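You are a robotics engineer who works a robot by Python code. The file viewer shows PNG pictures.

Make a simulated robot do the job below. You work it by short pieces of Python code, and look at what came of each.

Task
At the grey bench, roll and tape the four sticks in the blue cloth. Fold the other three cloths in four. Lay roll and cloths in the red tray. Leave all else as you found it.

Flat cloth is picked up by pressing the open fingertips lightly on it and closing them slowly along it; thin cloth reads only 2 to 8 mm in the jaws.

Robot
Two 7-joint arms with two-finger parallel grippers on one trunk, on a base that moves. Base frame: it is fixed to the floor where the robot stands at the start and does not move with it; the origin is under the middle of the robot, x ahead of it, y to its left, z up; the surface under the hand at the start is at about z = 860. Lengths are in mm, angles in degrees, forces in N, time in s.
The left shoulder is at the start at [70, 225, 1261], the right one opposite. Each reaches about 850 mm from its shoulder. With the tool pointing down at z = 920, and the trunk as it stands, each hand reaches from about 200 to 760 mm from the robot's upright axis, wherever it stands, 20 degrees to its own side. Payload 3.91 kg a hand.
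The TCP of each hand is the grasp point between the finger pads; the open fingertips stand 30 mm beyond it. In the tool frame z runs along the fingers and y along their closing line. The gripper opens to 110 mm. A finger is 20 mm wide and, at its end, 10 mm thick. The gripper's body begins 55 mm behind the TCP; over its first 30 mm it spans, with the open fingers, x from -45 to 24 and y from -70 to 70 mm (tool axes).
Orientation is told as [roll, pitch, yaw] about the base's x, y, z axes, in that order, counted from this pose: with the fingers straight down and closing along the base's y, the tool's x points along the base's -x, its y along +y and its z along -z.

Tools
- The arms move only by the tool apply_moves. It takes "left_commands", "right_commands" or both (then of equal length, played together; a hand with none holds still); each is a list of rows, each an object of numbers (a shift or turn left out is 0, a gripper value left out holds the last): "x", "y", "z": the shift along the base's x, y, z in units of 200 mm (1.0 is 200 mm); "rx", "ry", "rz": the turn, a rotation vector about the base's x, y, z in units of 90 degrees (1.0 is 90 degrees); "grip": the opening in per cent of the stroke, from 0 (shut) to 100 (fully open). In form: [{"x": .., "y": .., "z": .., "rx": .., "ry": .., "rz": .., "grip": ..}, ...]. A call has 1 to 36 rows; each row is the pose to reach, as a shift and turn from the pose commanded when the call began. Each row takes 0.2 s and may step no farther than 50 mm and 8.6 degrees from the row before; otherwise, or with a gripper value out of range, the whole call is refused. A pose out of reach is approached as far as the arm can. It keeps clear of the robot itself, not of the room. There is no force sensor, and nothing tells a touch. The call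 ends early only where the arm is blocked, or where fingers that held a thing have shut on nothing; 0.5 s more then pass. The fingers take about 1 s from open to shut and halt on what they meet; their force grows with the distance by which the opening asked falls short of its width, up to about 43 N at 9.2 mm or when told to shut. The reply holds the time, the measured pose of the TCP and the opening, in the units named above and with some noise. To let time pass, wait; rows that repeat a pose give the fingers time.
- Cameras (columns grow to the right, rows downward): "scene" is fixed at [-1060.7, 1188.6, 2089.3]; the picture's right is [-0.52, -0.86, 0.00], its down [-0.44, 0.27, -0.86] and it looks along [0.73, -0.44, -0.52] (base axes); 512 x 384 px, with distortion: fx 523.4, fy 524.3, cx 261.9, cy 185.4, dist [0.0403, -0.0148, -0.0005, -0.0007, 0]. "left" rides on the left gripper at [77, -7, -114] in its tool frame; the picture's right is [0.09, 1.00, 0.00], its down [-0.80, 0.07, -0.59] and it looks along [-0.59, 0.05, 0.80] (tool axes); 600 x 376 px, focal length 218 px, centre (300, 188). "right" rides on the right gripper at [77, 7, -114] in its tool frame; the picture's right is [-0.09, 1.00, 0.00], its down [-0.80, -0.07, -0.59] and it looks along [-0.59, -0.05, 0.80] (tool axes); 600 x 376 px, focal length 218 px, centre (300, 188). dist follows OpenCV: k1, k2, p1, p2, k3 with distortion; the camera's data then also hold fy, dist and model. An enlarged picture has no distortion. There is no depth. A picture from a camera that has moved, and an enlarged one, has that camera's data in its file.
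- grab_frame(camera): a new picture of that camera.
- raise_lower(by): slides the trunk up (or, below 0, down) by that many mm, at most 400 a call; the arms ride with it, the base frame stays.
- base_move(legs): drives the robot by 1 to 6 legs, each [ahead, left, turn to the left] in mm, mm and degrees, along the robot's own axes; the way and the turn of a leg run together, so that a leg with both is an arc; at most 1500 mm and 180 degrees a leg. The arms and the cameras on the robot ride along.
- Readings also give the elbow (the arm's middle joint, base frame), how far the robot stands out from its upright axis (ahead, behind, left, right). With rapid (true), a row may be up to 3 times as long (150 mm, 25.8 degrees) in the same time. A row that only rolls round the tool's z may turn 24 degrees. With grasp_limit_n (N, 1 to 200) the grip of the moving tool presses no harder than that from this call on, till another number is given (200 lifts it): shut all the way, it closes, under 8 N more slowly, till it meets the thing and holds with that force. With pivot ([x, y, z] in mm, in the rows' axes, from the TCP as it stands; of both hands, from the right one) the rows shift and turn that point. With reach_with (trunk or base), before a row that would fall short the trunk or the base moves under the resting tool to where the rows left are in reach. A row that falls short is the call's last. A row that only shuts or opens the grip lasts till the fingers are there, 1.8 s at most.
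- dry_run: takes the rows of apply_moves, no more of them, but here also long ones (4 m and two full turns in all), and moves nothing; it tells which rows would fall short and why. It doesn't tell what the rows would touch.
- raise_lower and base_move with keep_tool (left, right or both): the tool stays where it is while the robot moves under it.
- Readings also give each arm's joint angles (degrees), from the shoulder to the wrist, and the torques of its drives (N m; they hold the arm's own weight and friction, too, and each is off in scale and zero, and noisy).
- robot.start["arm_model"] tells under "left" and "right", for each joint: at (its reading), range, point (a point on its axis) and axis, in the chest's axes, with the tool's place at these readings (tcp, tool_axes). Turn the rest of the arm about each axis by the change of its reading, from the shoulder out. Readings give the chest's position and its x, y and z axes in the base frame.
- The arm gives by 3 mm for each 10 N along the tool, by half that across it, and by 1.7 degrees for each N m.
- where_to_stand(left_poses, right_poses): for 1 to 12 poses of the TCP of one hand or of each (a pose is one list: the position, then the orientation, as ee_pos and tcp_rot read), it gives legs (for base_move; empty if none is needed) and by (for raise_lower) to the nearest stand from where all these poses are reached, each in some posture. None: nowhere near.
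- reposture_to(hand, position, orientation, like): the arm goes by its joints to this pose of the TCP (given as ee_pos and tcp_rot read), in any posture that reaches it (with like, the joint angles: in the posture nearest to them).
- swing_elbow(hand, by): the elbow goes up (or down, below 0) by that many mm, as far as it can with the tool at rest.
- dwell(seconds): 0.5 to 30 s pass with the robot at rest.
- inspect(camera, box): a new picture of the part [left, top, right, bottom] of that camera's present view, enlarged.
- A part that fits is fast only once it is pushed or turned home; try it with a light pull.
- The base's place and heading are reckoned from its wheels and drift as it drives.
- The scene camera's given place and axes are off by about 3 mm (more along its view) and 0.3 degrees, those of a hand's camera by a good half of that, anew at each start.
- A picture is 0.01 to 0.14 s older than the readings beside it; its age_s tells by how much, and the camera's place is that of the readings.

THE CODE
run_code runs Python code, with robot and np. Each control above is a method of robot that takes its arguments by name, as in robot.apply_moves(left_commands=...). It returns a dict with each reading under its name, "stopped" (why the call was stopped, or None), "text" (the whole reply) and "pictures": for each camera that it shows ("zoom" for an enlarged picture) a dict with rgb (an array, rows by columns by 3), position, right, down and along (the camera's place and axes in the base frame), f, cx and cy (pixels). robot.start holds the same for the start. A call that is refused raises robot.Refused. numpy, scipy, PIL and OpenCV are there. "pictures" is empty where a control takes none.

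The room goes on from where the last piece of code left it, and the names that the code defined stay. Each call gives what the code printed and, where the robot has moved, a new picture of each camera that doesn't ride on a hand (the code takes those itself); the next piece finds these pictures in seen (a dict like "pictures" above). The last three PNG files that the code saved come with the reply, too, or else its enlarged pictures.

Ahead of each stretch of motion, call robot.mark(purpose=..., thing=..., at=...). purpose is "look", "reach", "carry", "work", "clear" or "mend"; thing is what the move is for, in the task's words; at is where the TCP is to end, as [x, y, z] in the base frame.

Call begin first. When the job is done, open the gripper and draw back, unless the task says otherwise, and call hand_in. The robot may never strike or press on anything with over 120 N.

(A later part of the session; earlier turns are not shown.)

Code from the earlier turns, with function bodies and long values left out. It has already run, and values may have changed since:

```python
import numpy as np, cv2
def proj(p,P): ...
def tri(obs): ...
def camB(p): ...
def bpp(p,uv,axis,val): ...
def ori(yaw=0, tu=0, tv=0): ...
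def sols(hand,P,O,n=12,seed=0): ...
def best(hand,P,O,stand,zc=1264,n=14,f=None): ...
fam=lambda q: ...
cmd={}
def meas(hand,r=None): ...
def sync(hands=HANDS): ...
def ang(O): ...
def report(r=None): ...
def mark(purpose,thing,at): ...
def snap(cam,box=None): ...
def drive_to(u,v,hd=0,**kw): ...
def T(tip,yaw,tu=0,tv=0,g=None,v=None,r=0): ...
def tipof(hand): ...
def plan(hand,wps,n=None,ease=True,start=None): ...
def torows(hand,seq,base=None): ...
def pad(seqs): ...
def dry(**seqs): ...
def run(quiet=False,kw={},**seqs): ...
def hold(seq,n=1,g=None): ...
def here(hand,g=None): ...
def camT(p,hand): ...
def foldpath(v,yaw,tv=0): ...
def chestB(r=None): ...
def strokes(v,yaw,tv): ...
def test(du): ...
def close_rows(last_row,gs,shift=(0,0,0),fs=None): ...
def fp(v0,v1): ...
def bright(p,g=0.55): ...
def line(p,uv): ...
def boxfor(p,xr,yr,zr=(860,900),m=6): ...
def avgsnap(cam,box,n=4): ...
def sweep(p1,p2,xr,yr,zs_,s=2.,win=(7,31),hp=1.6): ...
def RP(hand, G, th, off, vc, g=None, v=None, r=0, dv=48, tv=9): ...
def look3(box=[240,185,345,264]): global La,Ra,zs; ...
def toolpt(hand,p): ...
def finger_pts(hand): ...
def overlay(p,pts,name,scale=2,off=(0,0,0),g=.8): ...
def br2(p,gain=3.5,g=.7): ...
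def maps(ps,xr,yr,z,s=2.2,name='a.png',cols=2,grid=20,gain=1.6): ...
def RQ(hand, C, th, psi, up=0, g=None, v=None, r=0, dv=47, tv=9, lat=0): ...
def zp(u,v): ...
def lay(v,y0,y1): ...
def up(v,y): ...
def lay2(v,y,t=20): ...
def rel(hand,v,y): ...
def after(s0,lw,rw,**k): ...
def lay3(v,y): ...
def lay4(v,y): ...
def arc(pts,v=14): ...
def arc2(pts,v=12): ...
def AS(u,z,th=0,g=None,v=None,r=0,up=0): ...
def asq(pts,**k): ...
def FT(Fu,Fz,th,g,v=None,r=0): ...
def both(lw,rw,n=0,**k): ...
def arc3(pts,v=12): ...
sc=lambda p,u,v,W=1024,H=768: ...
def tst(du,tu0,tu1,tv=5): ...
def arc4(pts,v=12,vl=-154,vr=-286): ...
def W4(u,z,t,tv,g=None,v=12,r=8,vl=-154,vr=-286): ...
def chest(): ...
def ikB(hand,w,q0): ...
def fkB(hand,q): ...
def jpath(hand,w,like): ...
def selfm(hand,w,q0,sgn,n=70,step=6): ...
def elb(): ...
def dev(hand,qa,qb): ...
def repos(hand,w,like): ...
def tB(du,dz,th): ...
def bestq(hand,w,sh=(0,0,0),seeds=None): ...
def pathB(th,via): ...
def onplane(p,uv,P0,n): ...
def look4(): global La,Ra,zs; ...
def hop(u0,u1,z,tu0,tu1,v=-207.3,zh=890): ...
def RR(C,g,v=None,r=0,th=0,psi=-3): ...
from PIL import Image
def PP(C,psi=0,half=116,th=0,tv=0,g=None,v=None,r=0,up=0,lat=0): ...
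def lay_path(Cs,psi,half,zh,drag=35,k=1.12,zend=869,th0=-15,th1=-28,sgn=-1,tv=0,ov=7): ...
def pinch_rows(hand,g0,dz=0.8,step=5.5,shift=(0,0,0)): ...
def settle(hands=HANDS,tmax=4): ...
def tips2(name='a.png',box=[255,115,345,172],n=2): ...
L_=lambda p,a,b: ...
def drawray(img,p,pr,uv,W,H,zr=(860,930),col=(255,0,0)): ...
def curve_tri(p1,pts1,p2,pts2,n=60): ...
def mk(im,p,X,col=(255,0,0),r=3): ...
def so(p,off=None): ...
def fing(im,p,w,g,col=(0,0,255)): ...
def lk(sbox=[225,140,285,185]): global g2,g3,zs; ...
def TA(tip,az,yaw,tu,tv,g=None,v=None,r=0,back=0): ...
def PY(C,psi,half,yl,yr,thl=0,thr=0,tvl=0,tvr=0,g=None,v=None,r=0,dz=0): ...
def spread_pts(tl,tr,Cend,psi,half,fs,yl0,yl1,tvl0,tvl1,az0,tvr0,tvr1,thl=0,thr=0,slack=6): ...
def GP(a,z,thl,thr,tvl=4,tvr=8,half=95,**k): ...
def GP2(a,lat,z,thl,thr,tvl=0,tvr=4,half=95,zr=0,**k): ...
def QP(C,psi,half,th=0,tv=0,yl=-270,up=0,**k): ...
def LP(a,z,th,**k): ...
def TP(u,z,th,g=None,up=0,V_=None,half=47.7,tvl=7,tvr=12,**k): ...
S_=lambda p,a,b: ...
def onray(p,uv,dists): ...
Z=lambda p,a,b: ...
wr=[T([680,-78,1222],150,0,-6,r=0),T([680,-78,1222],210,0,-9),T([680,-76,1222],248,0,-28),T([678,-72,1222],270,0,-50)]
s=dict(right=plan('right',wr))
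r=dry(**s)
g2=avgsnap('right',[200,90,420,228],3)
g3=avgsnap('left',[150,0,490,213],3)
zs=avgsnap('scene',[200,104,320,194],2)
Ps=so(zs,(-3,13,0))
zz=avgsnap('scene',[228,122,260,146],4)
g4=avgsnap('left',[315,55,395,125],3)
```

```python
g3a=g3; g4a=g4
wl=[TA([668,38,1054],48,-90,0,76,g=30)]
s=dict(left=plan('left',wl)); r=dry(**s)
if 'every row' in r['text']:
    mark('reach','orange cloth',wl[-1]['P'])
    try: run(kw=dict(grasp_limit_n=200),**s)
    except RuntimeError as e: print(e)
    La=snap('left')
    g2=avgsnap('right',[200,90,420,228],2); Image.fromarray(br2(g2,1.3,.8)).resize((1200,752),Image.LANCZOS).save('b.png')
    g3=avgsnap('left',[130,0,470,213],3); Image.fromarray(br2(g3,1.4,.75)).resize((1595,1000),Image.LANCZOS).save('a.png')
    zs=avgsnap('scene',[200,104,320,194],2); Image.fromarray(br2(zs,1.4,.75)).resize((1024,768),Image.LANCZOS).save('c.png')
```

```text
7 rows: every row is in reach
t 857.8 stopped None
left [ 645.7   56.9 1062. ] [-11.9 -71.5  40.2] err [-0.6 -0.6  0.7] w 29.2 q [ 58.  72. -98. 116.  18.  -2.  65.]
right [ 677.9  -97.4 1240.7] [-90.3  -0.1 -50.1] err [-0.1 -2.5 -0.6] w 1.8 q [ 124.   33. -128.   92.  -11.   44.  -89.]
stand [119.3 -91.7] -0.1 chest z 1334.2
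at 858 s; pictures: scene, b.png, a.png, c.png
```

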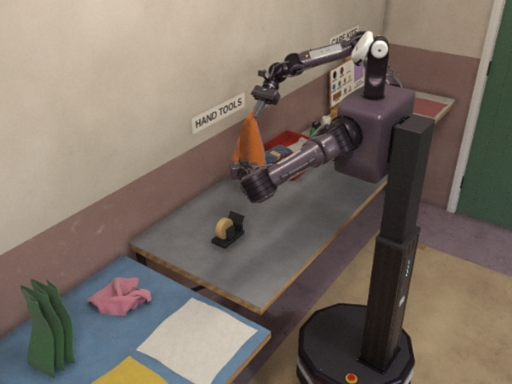

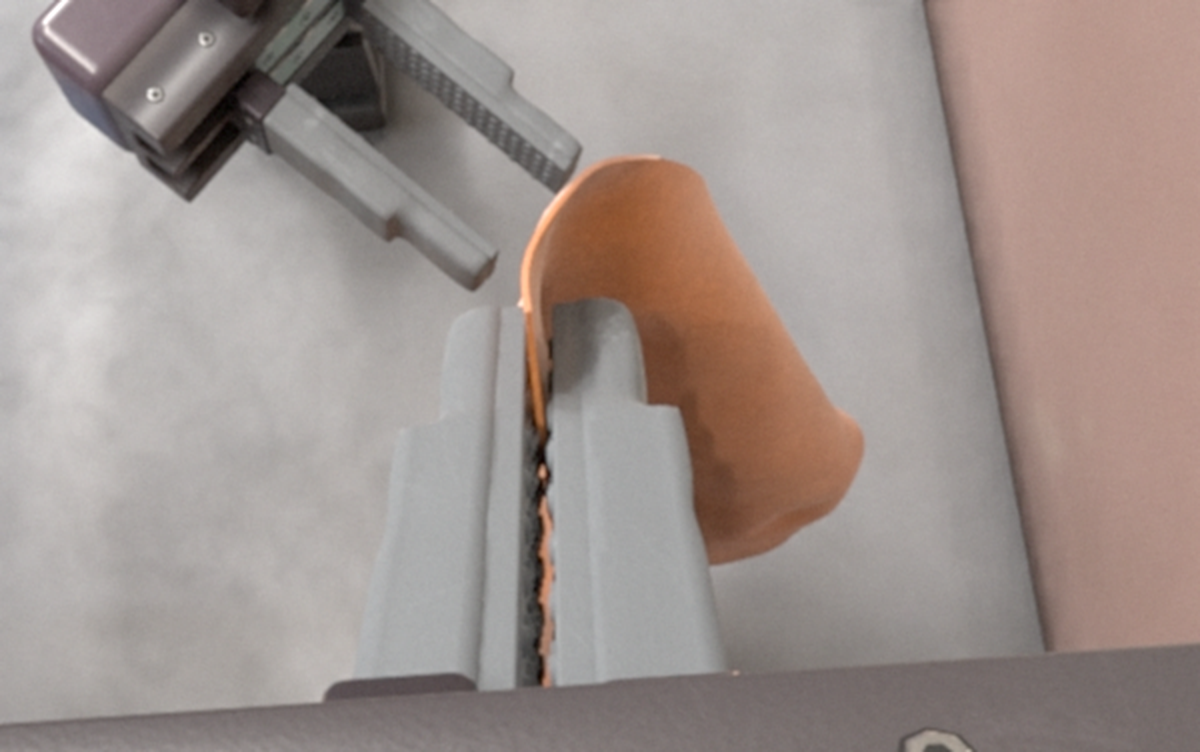

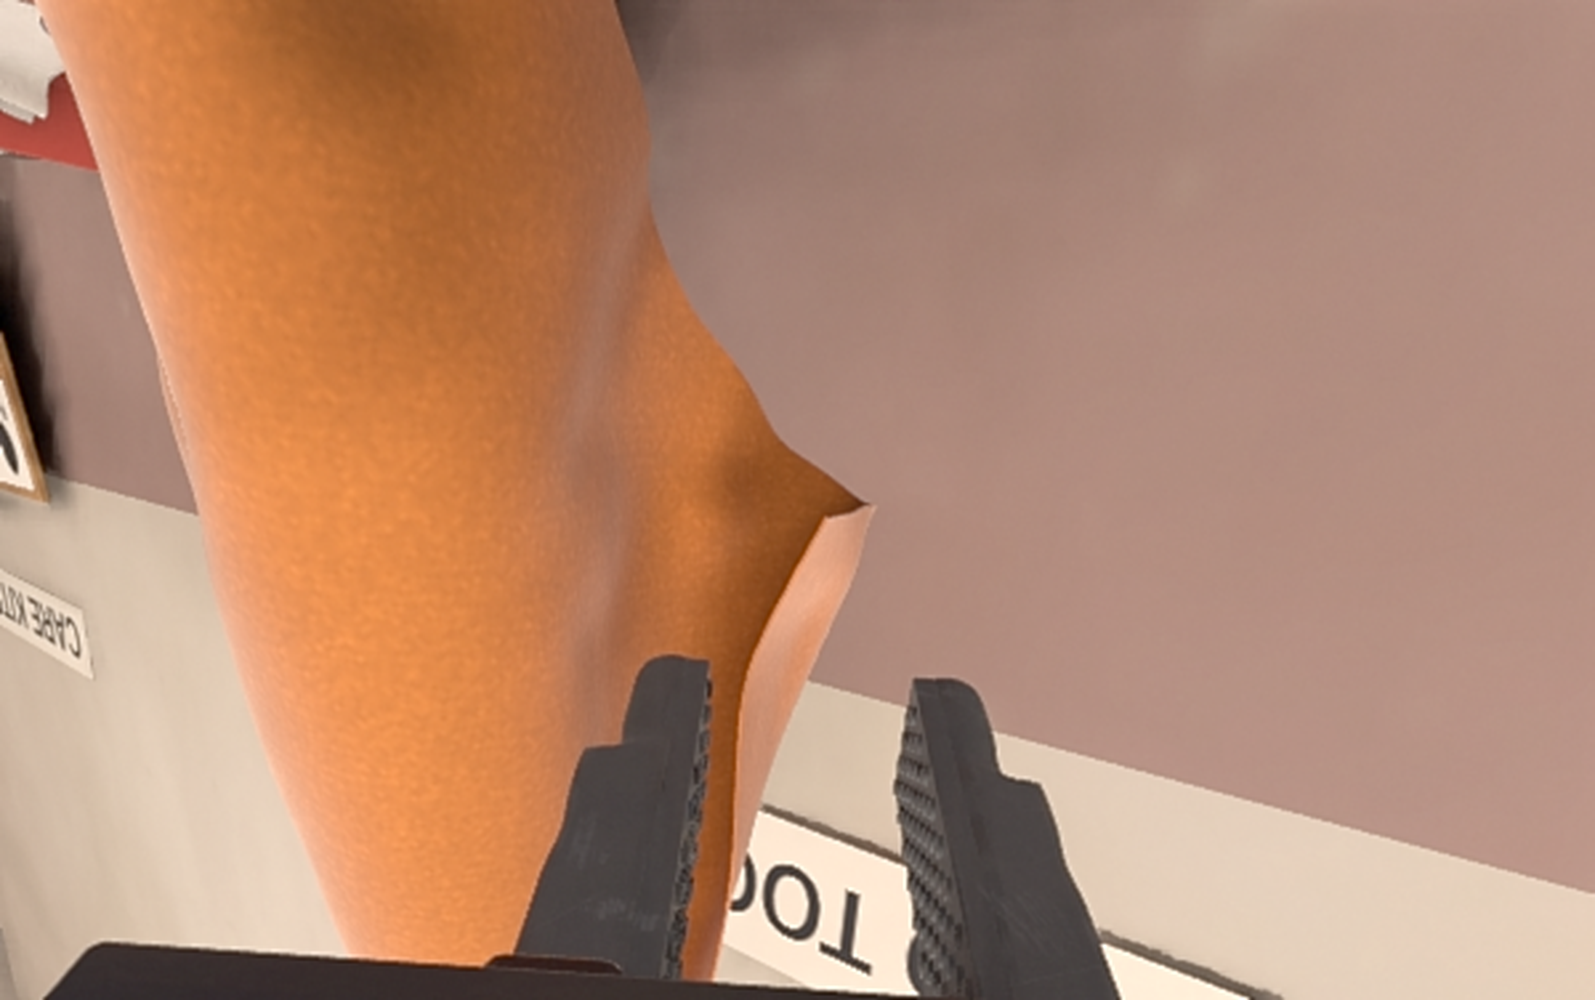

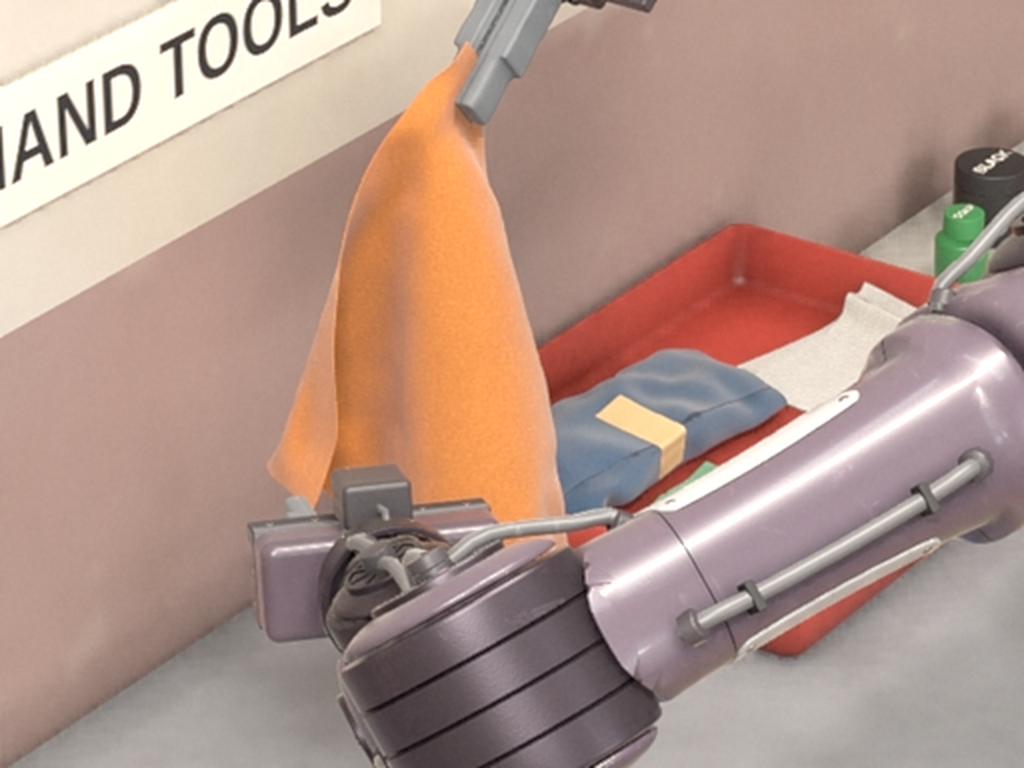

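```python
print('H',tri([(g3a,Z(g3a,907,348)),(g3,Z(g3,824,517))]))
print('fold',tri([(g3a,Z(g3a,1075,378)),(g3,Z(g3,875,505))]))
for x in curve_tri(g3a,[Z(g3a,893,400),Z(g3a,878,455),Z(g3a,862,510),Z(g3a,850,640)],g3,[Z(g3,824,517),Z(g3,790,585),Z(g3,752,655),Z(g3,740,700),Z(g3,735,830),Z(g3,725,900)]): print(x)
print('main hem',[x for x in curve_tri(g3a,[Z(g3a,1020,330),Z(g3a,935,220),Z(g3a,870,85)],g3,[Z(g3,875,505),Z(g3,780,440),Z(g3,720,345),Z(g3,660,240),Z(g3,648,150),Z(g3,615,0)])])
print('F',bpp(so(zs,(-3,13,0)),S_(zs,465,733),1,-50))
```

```text
H (array([ 708.5,    4.7, 1025.1]), [array([ 0.2, -0.5]), array([-0.2,  0.6])])
fold (array([ 760.8,  -21.3, 1023.2]), [array([-0.2,  0.4]), array([ 0.2, -0.4])])
(array([ 707.7,   -0.7, 1036.7]), np.float64(0.1))
(array([ 706.9,   -7.3, 1049.4]), np.float64(0.1))
(array([ 705.2,  -10.8, 1063.4]), np.float64(0.1))
(array([ 707.1,  -11.8, 1098.2]), np.float64(0.1))
main hem [(array([ 751.8,  -50.9, 1006.3]), np.float64(0.2)), (array([721.9, -52.1, 980.5]), np.float64(0.2)), (array([696.7, -39.9, 954.7]), np.float64(0.3))]
F [653.  -50.  894.4]
at 858 s; pictures: none, as the robot has not moved
```

```python
wl=[TA([690,12,1043],55,-90,0,81,g=29,v=30,r=15),TA([725,-10.5,1036.5],57,-90,0,82,g=27,v=22)]
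s=dict(left=plan('left',wl)); r=dry(**s)
if 'every row' in r['text']:
    mark('reach','orange cloth',wl[-1]['P'])
    try: run(kw=dict(grasp_limit_n=200),**s)
    except RuntimeError as e: print(e)
    La=snap('left')
    g2=avgsnap('right',[200,90,420,228],2); Image.fromarray(br2(g2,1.3,.8)).resize((1200,752),Image.LANCZOS).save('b.png')
    g3=avgsnap('left',[190,75,410,213],3); Image.fromarray(br2(g3,1.4,.75)).resize((1200,752),Image.LANCZOS).save('a.png')
    zs=avgsnap('scene',[200,104,320,194],2); Image.fromarray(br2(zs,1.4,.75)).resize((1024,768),Image.LANCZOS).save('c.png')
```

```text
5 rows: every row is in reach
t 859.9 stopped None
left [ 699.6    5.9 1040.9] [ -4.9 -80.3  32.6] err [-0.5  0.2  0.2] w 29.2 q [ 54.  54. -97. 104.  30. -13.  63.]
right [ 678.2  -98.1 1240.7] [-90.3  -0.1 -50.2] err [ 0.2 -3.1 -0.6] w 1.8 q [ 124.   33. -128.   92.  -11.   44.  -89.]
stand [119.3 -91.7] -0.1 chest z 1334.5
at 860 s; pictures: scene, b.png, a.png, c.png
```

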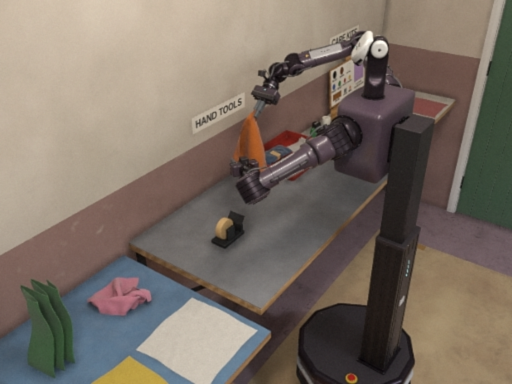

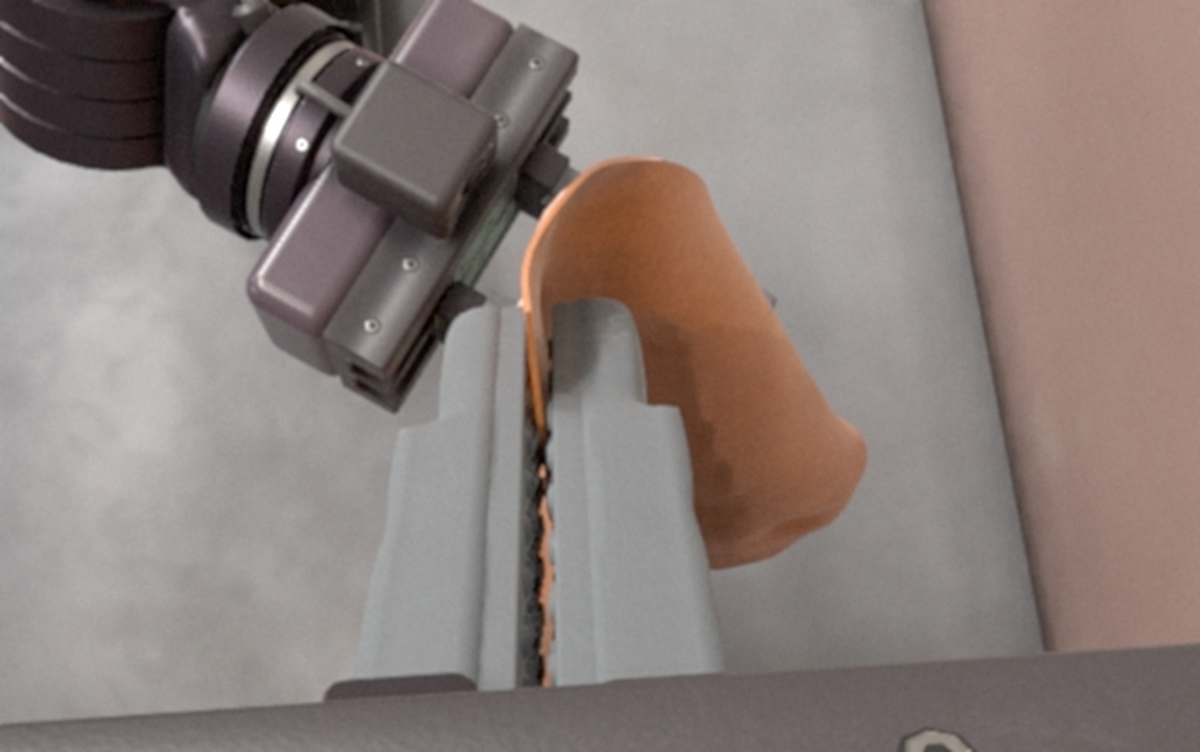

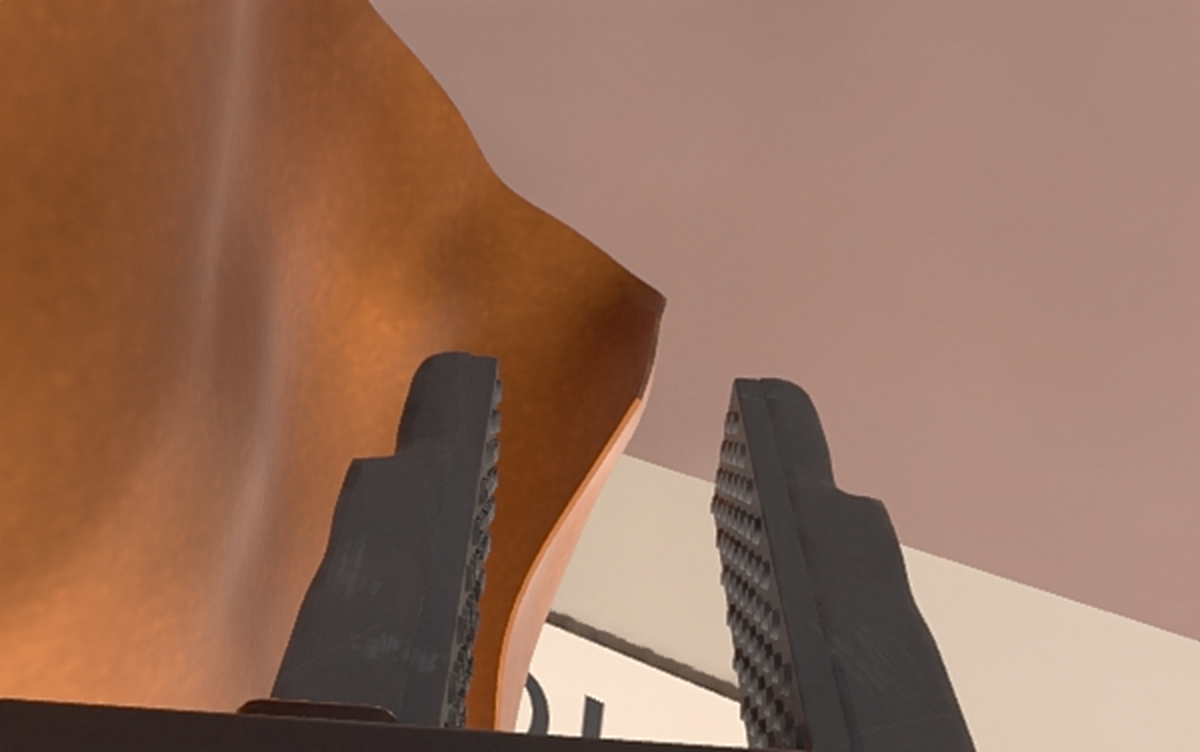

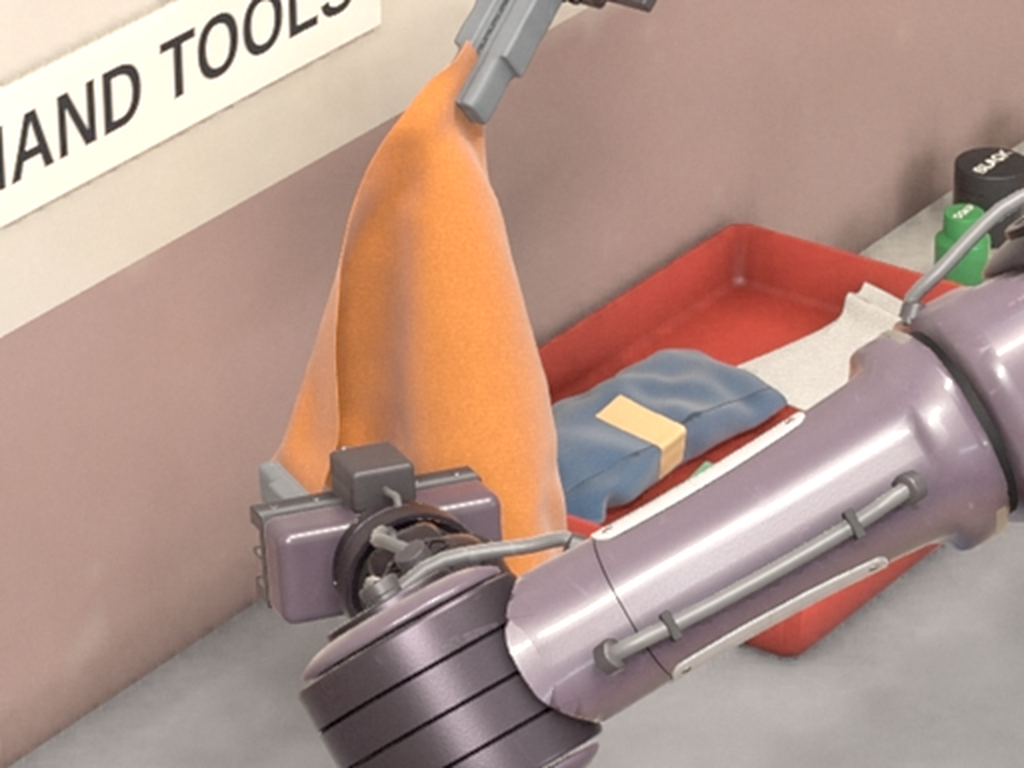

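```python
print('H now',tri([(g3a,Z(g3a,907,348)),(g3,L_(g3,640,400))]))
run(kw=dict(grasp_limit_n=26),left=here('left',12)+here('left',0))
settle(['left'])
g3=avgsnap('left',[190,75,410,213],2); Image.fromarray(br2(g3,1.4,.75)).resize((1200,752),Image.LANCZOS).save('a.png')
zs=avgsnap('scene',[200,104,320,194],2); Image.fromarray(br2(zs,1.4,.75)).resize((1024,768),Image.LANCZOS).save('c.png')
sync(); tl=tipof('left'); tr=tipof('right'); print(tl,tr,np.linalg.norm(tl-tr))
Pr,Or=cmd['right']; Gc=tr-22*Or[:,2]+13*Or[:,0]; print('G',Gc, 'exit',tr+13*Or[:,0])
hem=np.array([Gc,tr+13*Or[:,0],[684,-48,1205],[700,-36,1183],[709,-30,1166],[709,-23,1144],[708,-16,1115],[707,-12,1098],[705.2,-10.8,1063.4],[706.9,-7.3,1049.4],[707.7,-0.7,1036.7],[708.5,4.7,1025.1]])
print(np.cumsum(np.linalg.norm(np.diff(hem,axis=0),axis=1)))
```

```text
H now (array([ 709.1,    2.6, 1024.5]), [array([ 0.5, -0.7]), array([-1.2,  2. ])])
t 866.7 stopped None
left [ 699.5    6.2 1040.9] [ -5.4 -80.4  32.6] err [-0.6  0.5  0.2] w 1.6 q [ 54.  54. -97. 104.  31. -13.  62.]
right [ 678.1  -98.1 1240.7] [-90.3  -0.1 -50.1] err [ 0.1 -3.1 -0.6] w 1.8 q [ 124.   33. -128.   92.  -11.   44.  -89.]
stand [119.3 -91.7] -0.1 chest z 1334.5
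[ 724.5  -10.  1036.7] [ 678.1  -75.  1221.5] 201.30287920307168
G [ 678.2  -83.6 1245.5] exit [ 678.2  -66.7 1231.4]
[ 22.   54.9  84.6 104.8 127.9 157.7 175.2 209.9 224.4 238.7 251.6]
at 867 s; pictures: scene, a.png, c.png
```

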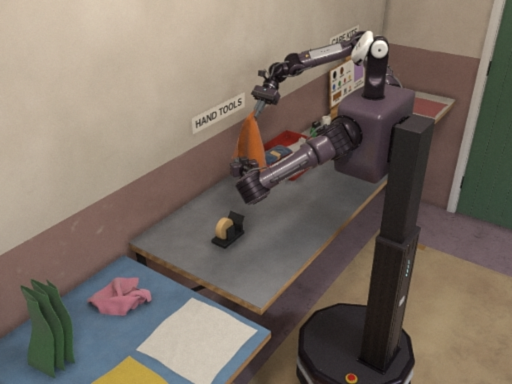

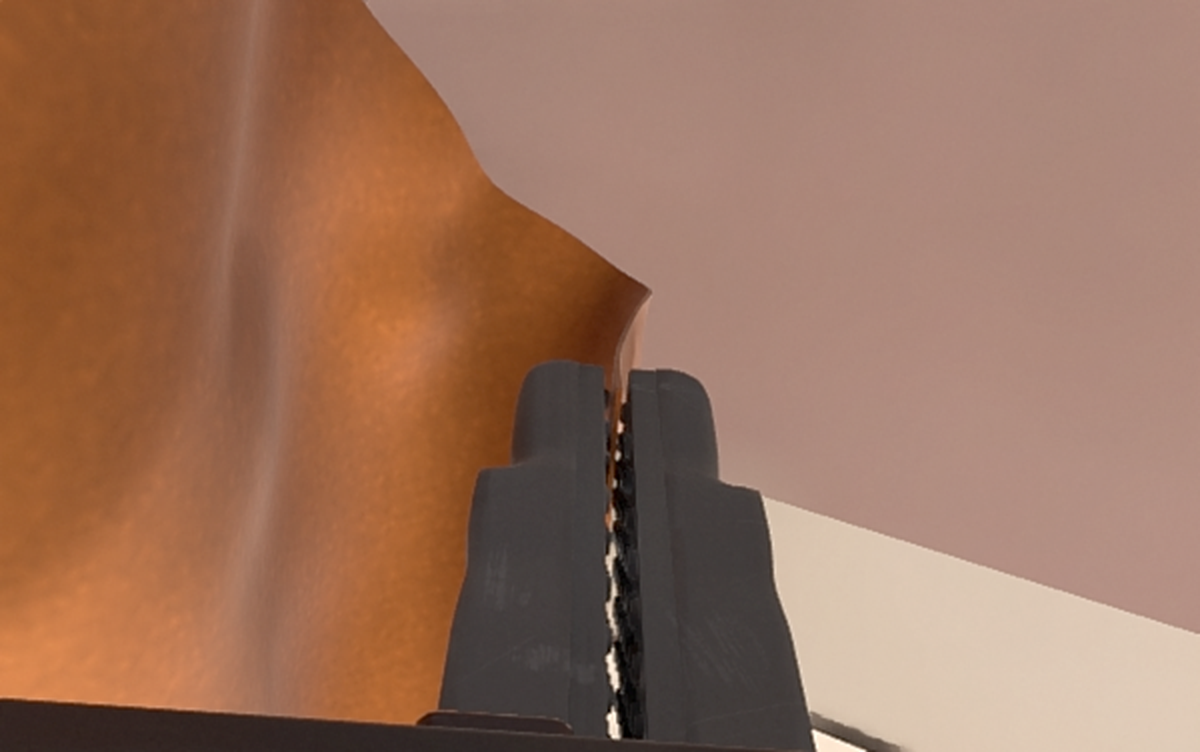

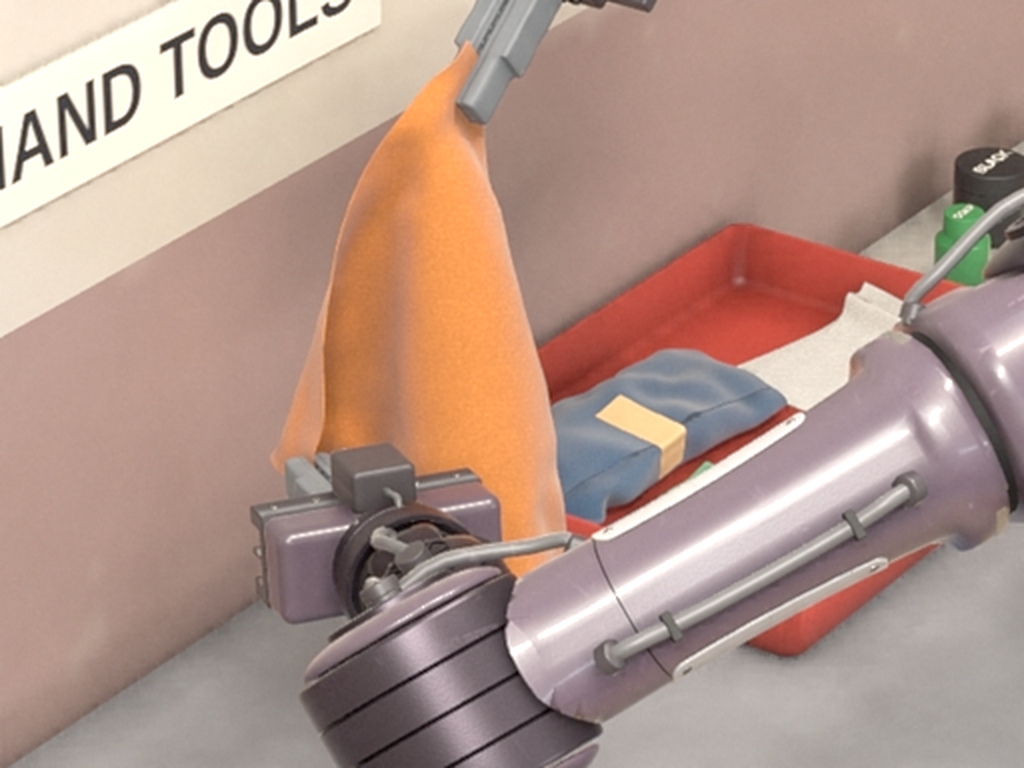

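```python
def spread2(tl,tr,Cend,d1,L1,fs):
    C0=(tl+tr)/2; d0=tl-tr; L0=np.linalg.norm(d0); d0=d0/L0; d1=np.array(d1,float); d1/=np.linalg.norm(d1); om=np.arccos(d0@d1); out=[]
    for f in fs:
        d_=(np.sin((1-f)*om)*d0+np.sin(f*om)*d1)/np.sin(om); C=C0+(np.array(Cend)-C0)*f; hf_=(L0+(L1-L0)*f-6*np.sin(np.pi*f))/2
        out.append([TA(C+hf_*d_,57*(1-f),-90,0,82+(6-82)*f,r=25,v=30),TA(C-hf_*d_,0,270,0,-50-22*f,r=25,v=30)])
    return out
pts=spread2(tl,tr,[722,-18,1156],[0,207,-6],207,[.25,.5,.75,1])
s=asq(pts); r=dry(**s)
print([round(np.linalg.norm((a[0]+30*a[1][:,2])-(b[0]+30*b[1][:,2]))) for a,b in zip(s['left'],s['right'])])
if 'every row' in r['text']:
    mark('work','orange cloth',pts[-1][0]['P'])
    try: run(kw=dict(grasp_limit_n=26),**s)
    except RuntimeError as e: print(e)
    look3([190,104,310,194])
```

```text
13 rows: every row is in reach
[199, 197, 197, 196, 196, 196, 196, 197, 198, 200, 202, 205, 207]
t 870.4 stopped None
left [ 722.8   87.8 1182.7] [-89.5  -0.1   6.2] err [ 0.8 -0.8 -0.1] w 1.6 q [ 120.   23. -124.   69.  -75.   37.   44.]
right [ 721.9 -149.8 1168.4] [-89.8   0.2 -72.1] err [-0.1  0.2  0.1] w 1.8 q [  98.   42. -119.   79.    6.   53.  -97.]
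stand [119.3 -91.7] -0.1 chest z 1333.6
at 871 s; pictures: scene, a.png, b.png, c.png
```

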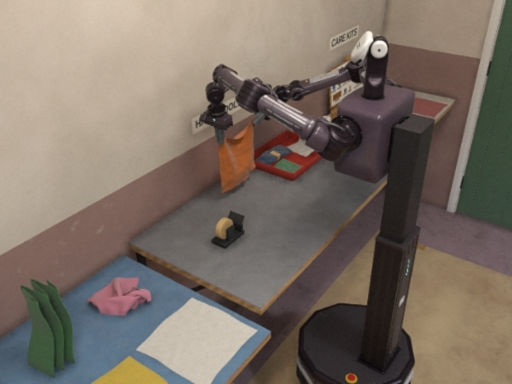

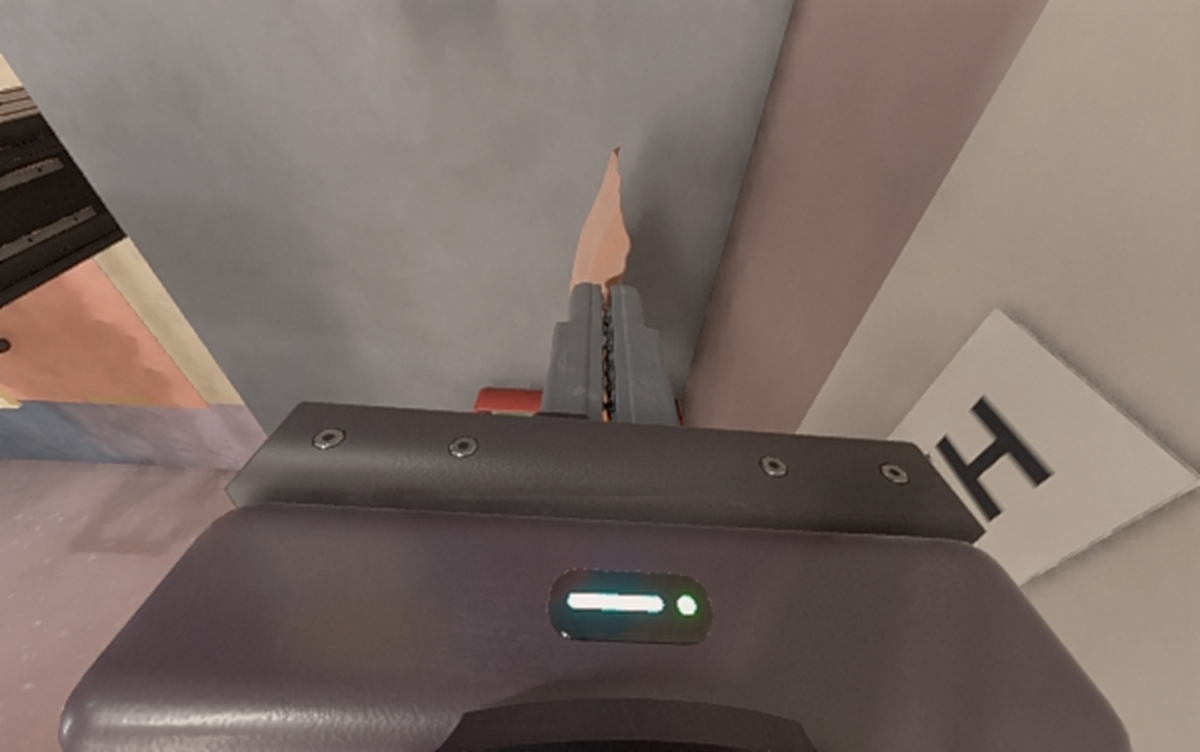

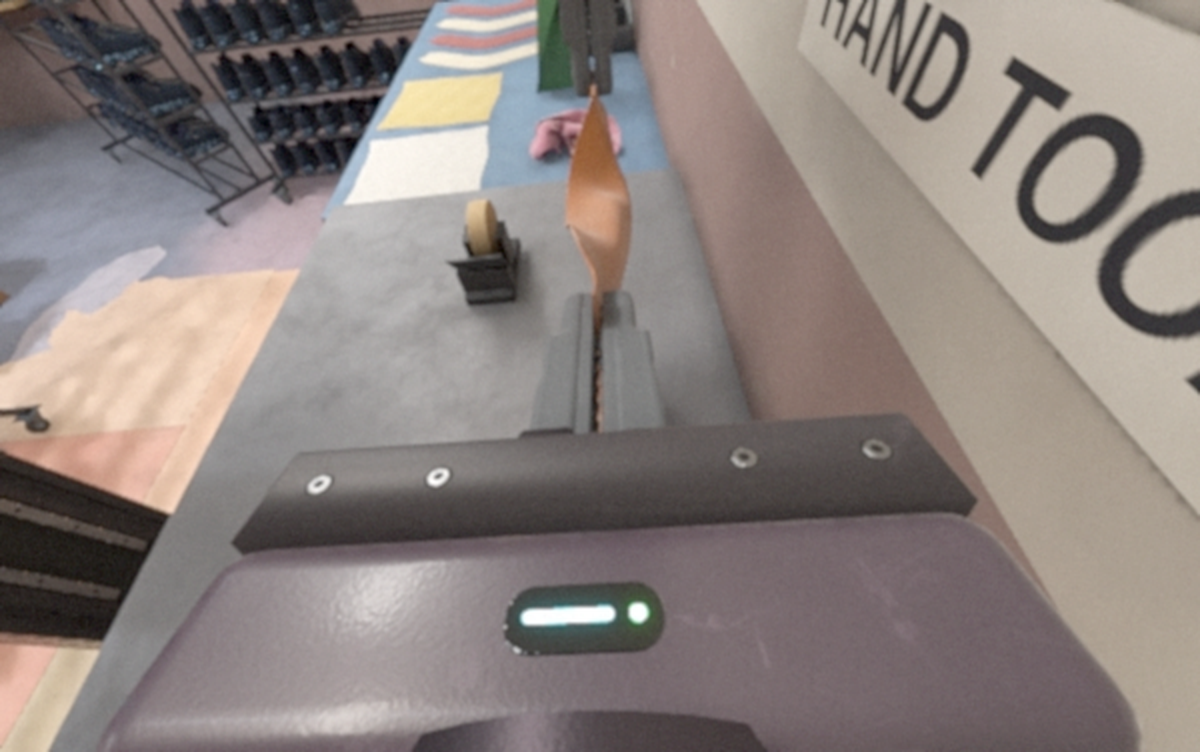

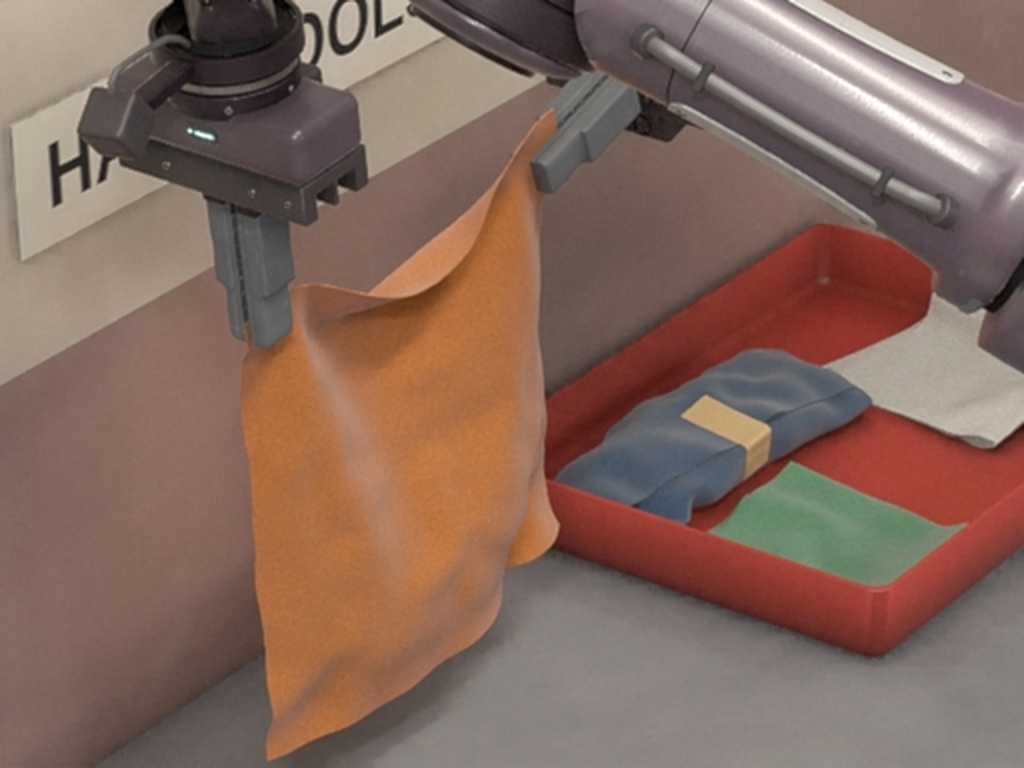

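```python
zs=avgsnap('scene',[190,112,310,202],3); Image.fromarray(br2(zs,1.4,.75)).resize((1024,768),Image.LANCZOS).save('c.png')
g3=avgsnap('left',[200,60,420,198],2); Image.fromarray(br2(g3,1.3,.8)).resize((1200,752),Image.LANCZOS).save('a.png')
g2=avgsnap('right',[190,20,420,165],2); Image.fromarray(br2(g2,1.3,.8)).resize((1200,752),Image.LANCZOS).save('b.png')
Ps=so(zs,(-3,13,0)); print(np.ravel(proj(Ps,tipof('left')))*1024/Ps['rgb'].shape[1],np.ravel(proj(Ps,tipof('right')))*1024/Ps['rgb'].shape[1],Ps['rgb'].shape)
```

```text
[257.4 273.7] [516.6 110.8] (384, 512, 3)
at 871 s; pictures: c.png, a.png, b.png
```

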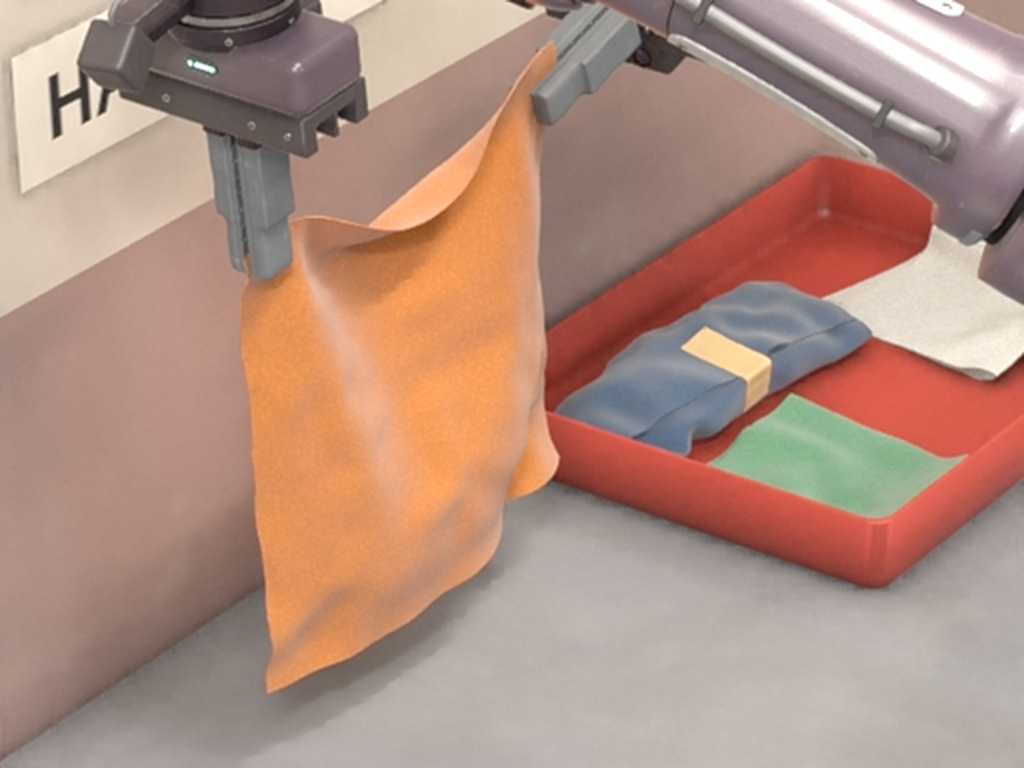

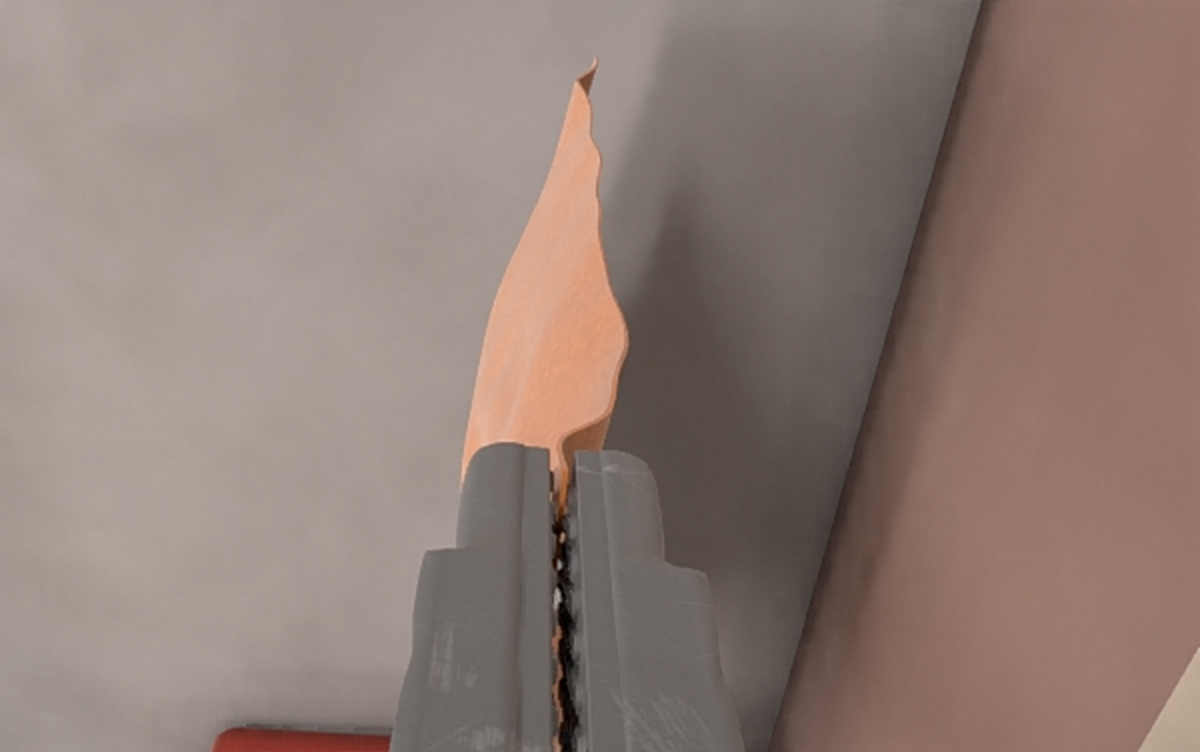

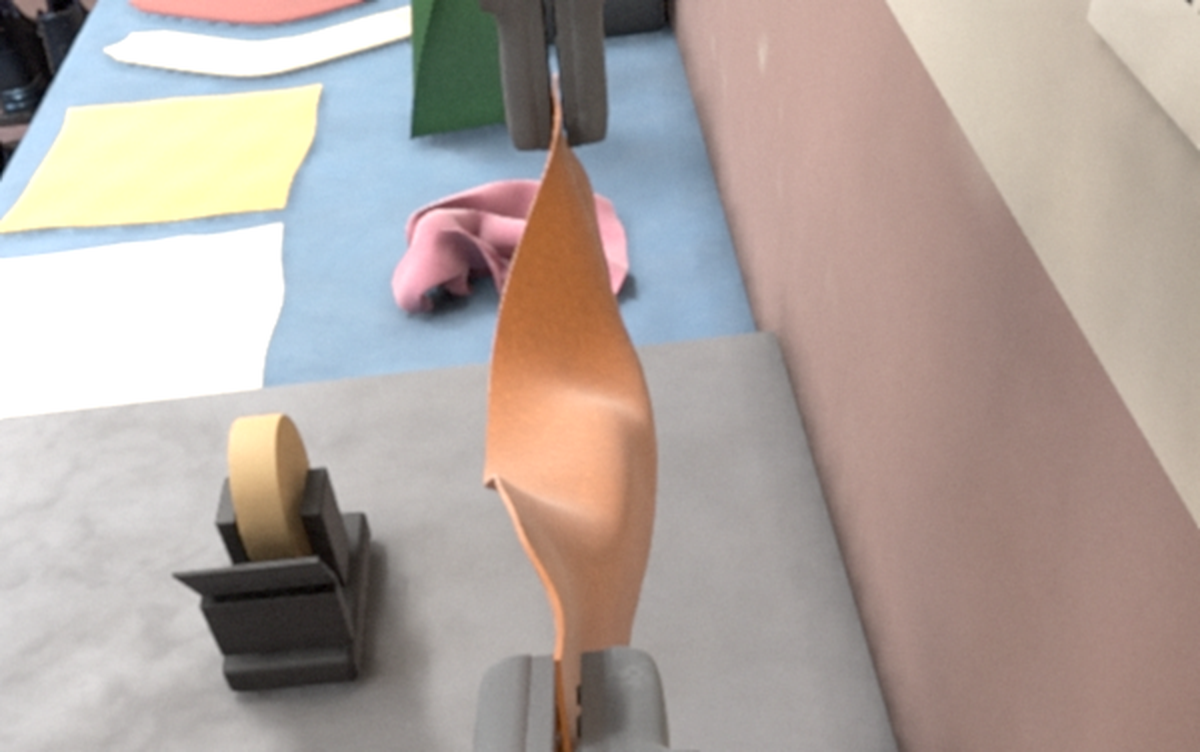

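```python
Ps=so(zs,(-3,9,0))
print(tri([(Ps,S_(zs,268,692)),(g3,L_(g3,595,58))]))
for uv in [(268,692),(400,630),(490,560),(510,500),(558,465),(420,225)]: print(uv,bpp(Ps,S_(zs,*uv),0,718).round())
def OP(u,z,thl,thr,tvl=4,tvr=85,half=107.5,V0=-18,dz=0,**k):
    return [T([u,V0+half,z],-90,thl,tvl,**k),T([u,V0-half,z+dz],270,thr,-tvr,**k)]
sync()
pts=[OP(735,1122,-4,-4,2,86,dz=7,v=20)]
s=asq(pts); r=dry(**s)
if 'every row' in r['text']:
    mark('work','orange cloth',pts[-1][0]['P'])
    try: run(kw=dict(grasp_limit_n=26),**s)
    except RuntimeError as e: print(e)
    look3([180,118,300,208])
```

```text
(array([732.3,  80.7, 917.9]), [array([-3. ,  0.7]), array([-3.9,  3.6])])
(268, 692) [718.  93. 930.]
(400, 630) [718. -13. 913.]
(490, 560) [718. -91. 917.]
(510, 500) [ 718. -109.  945.]
(558, 465) [ 718. -152.  946.]
(420, 225) [ 718.  -38. 1132.]
3 rows: every row is in reach
t 872.1 stopped None
left [ 732.    90.7 1152.4] [-90.   -3.9   2. ] err [-0.9  0.1  0.5] w 1.6 q [ 117.   23. -124.   71.  -72.   29.   47.]
right [ 734.7 -154.4 1130.4] [-90.1  -4.2 -86. ] err [-0.1  1.  -0.7] w 1.8 q [  79.   39. -108.   67.   20.   60.  -99.]
stand [119.3 -91.7] -0.1 chest z 1333.6
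at 874 s; pictures: scene, a.png, b.png, c.png
```

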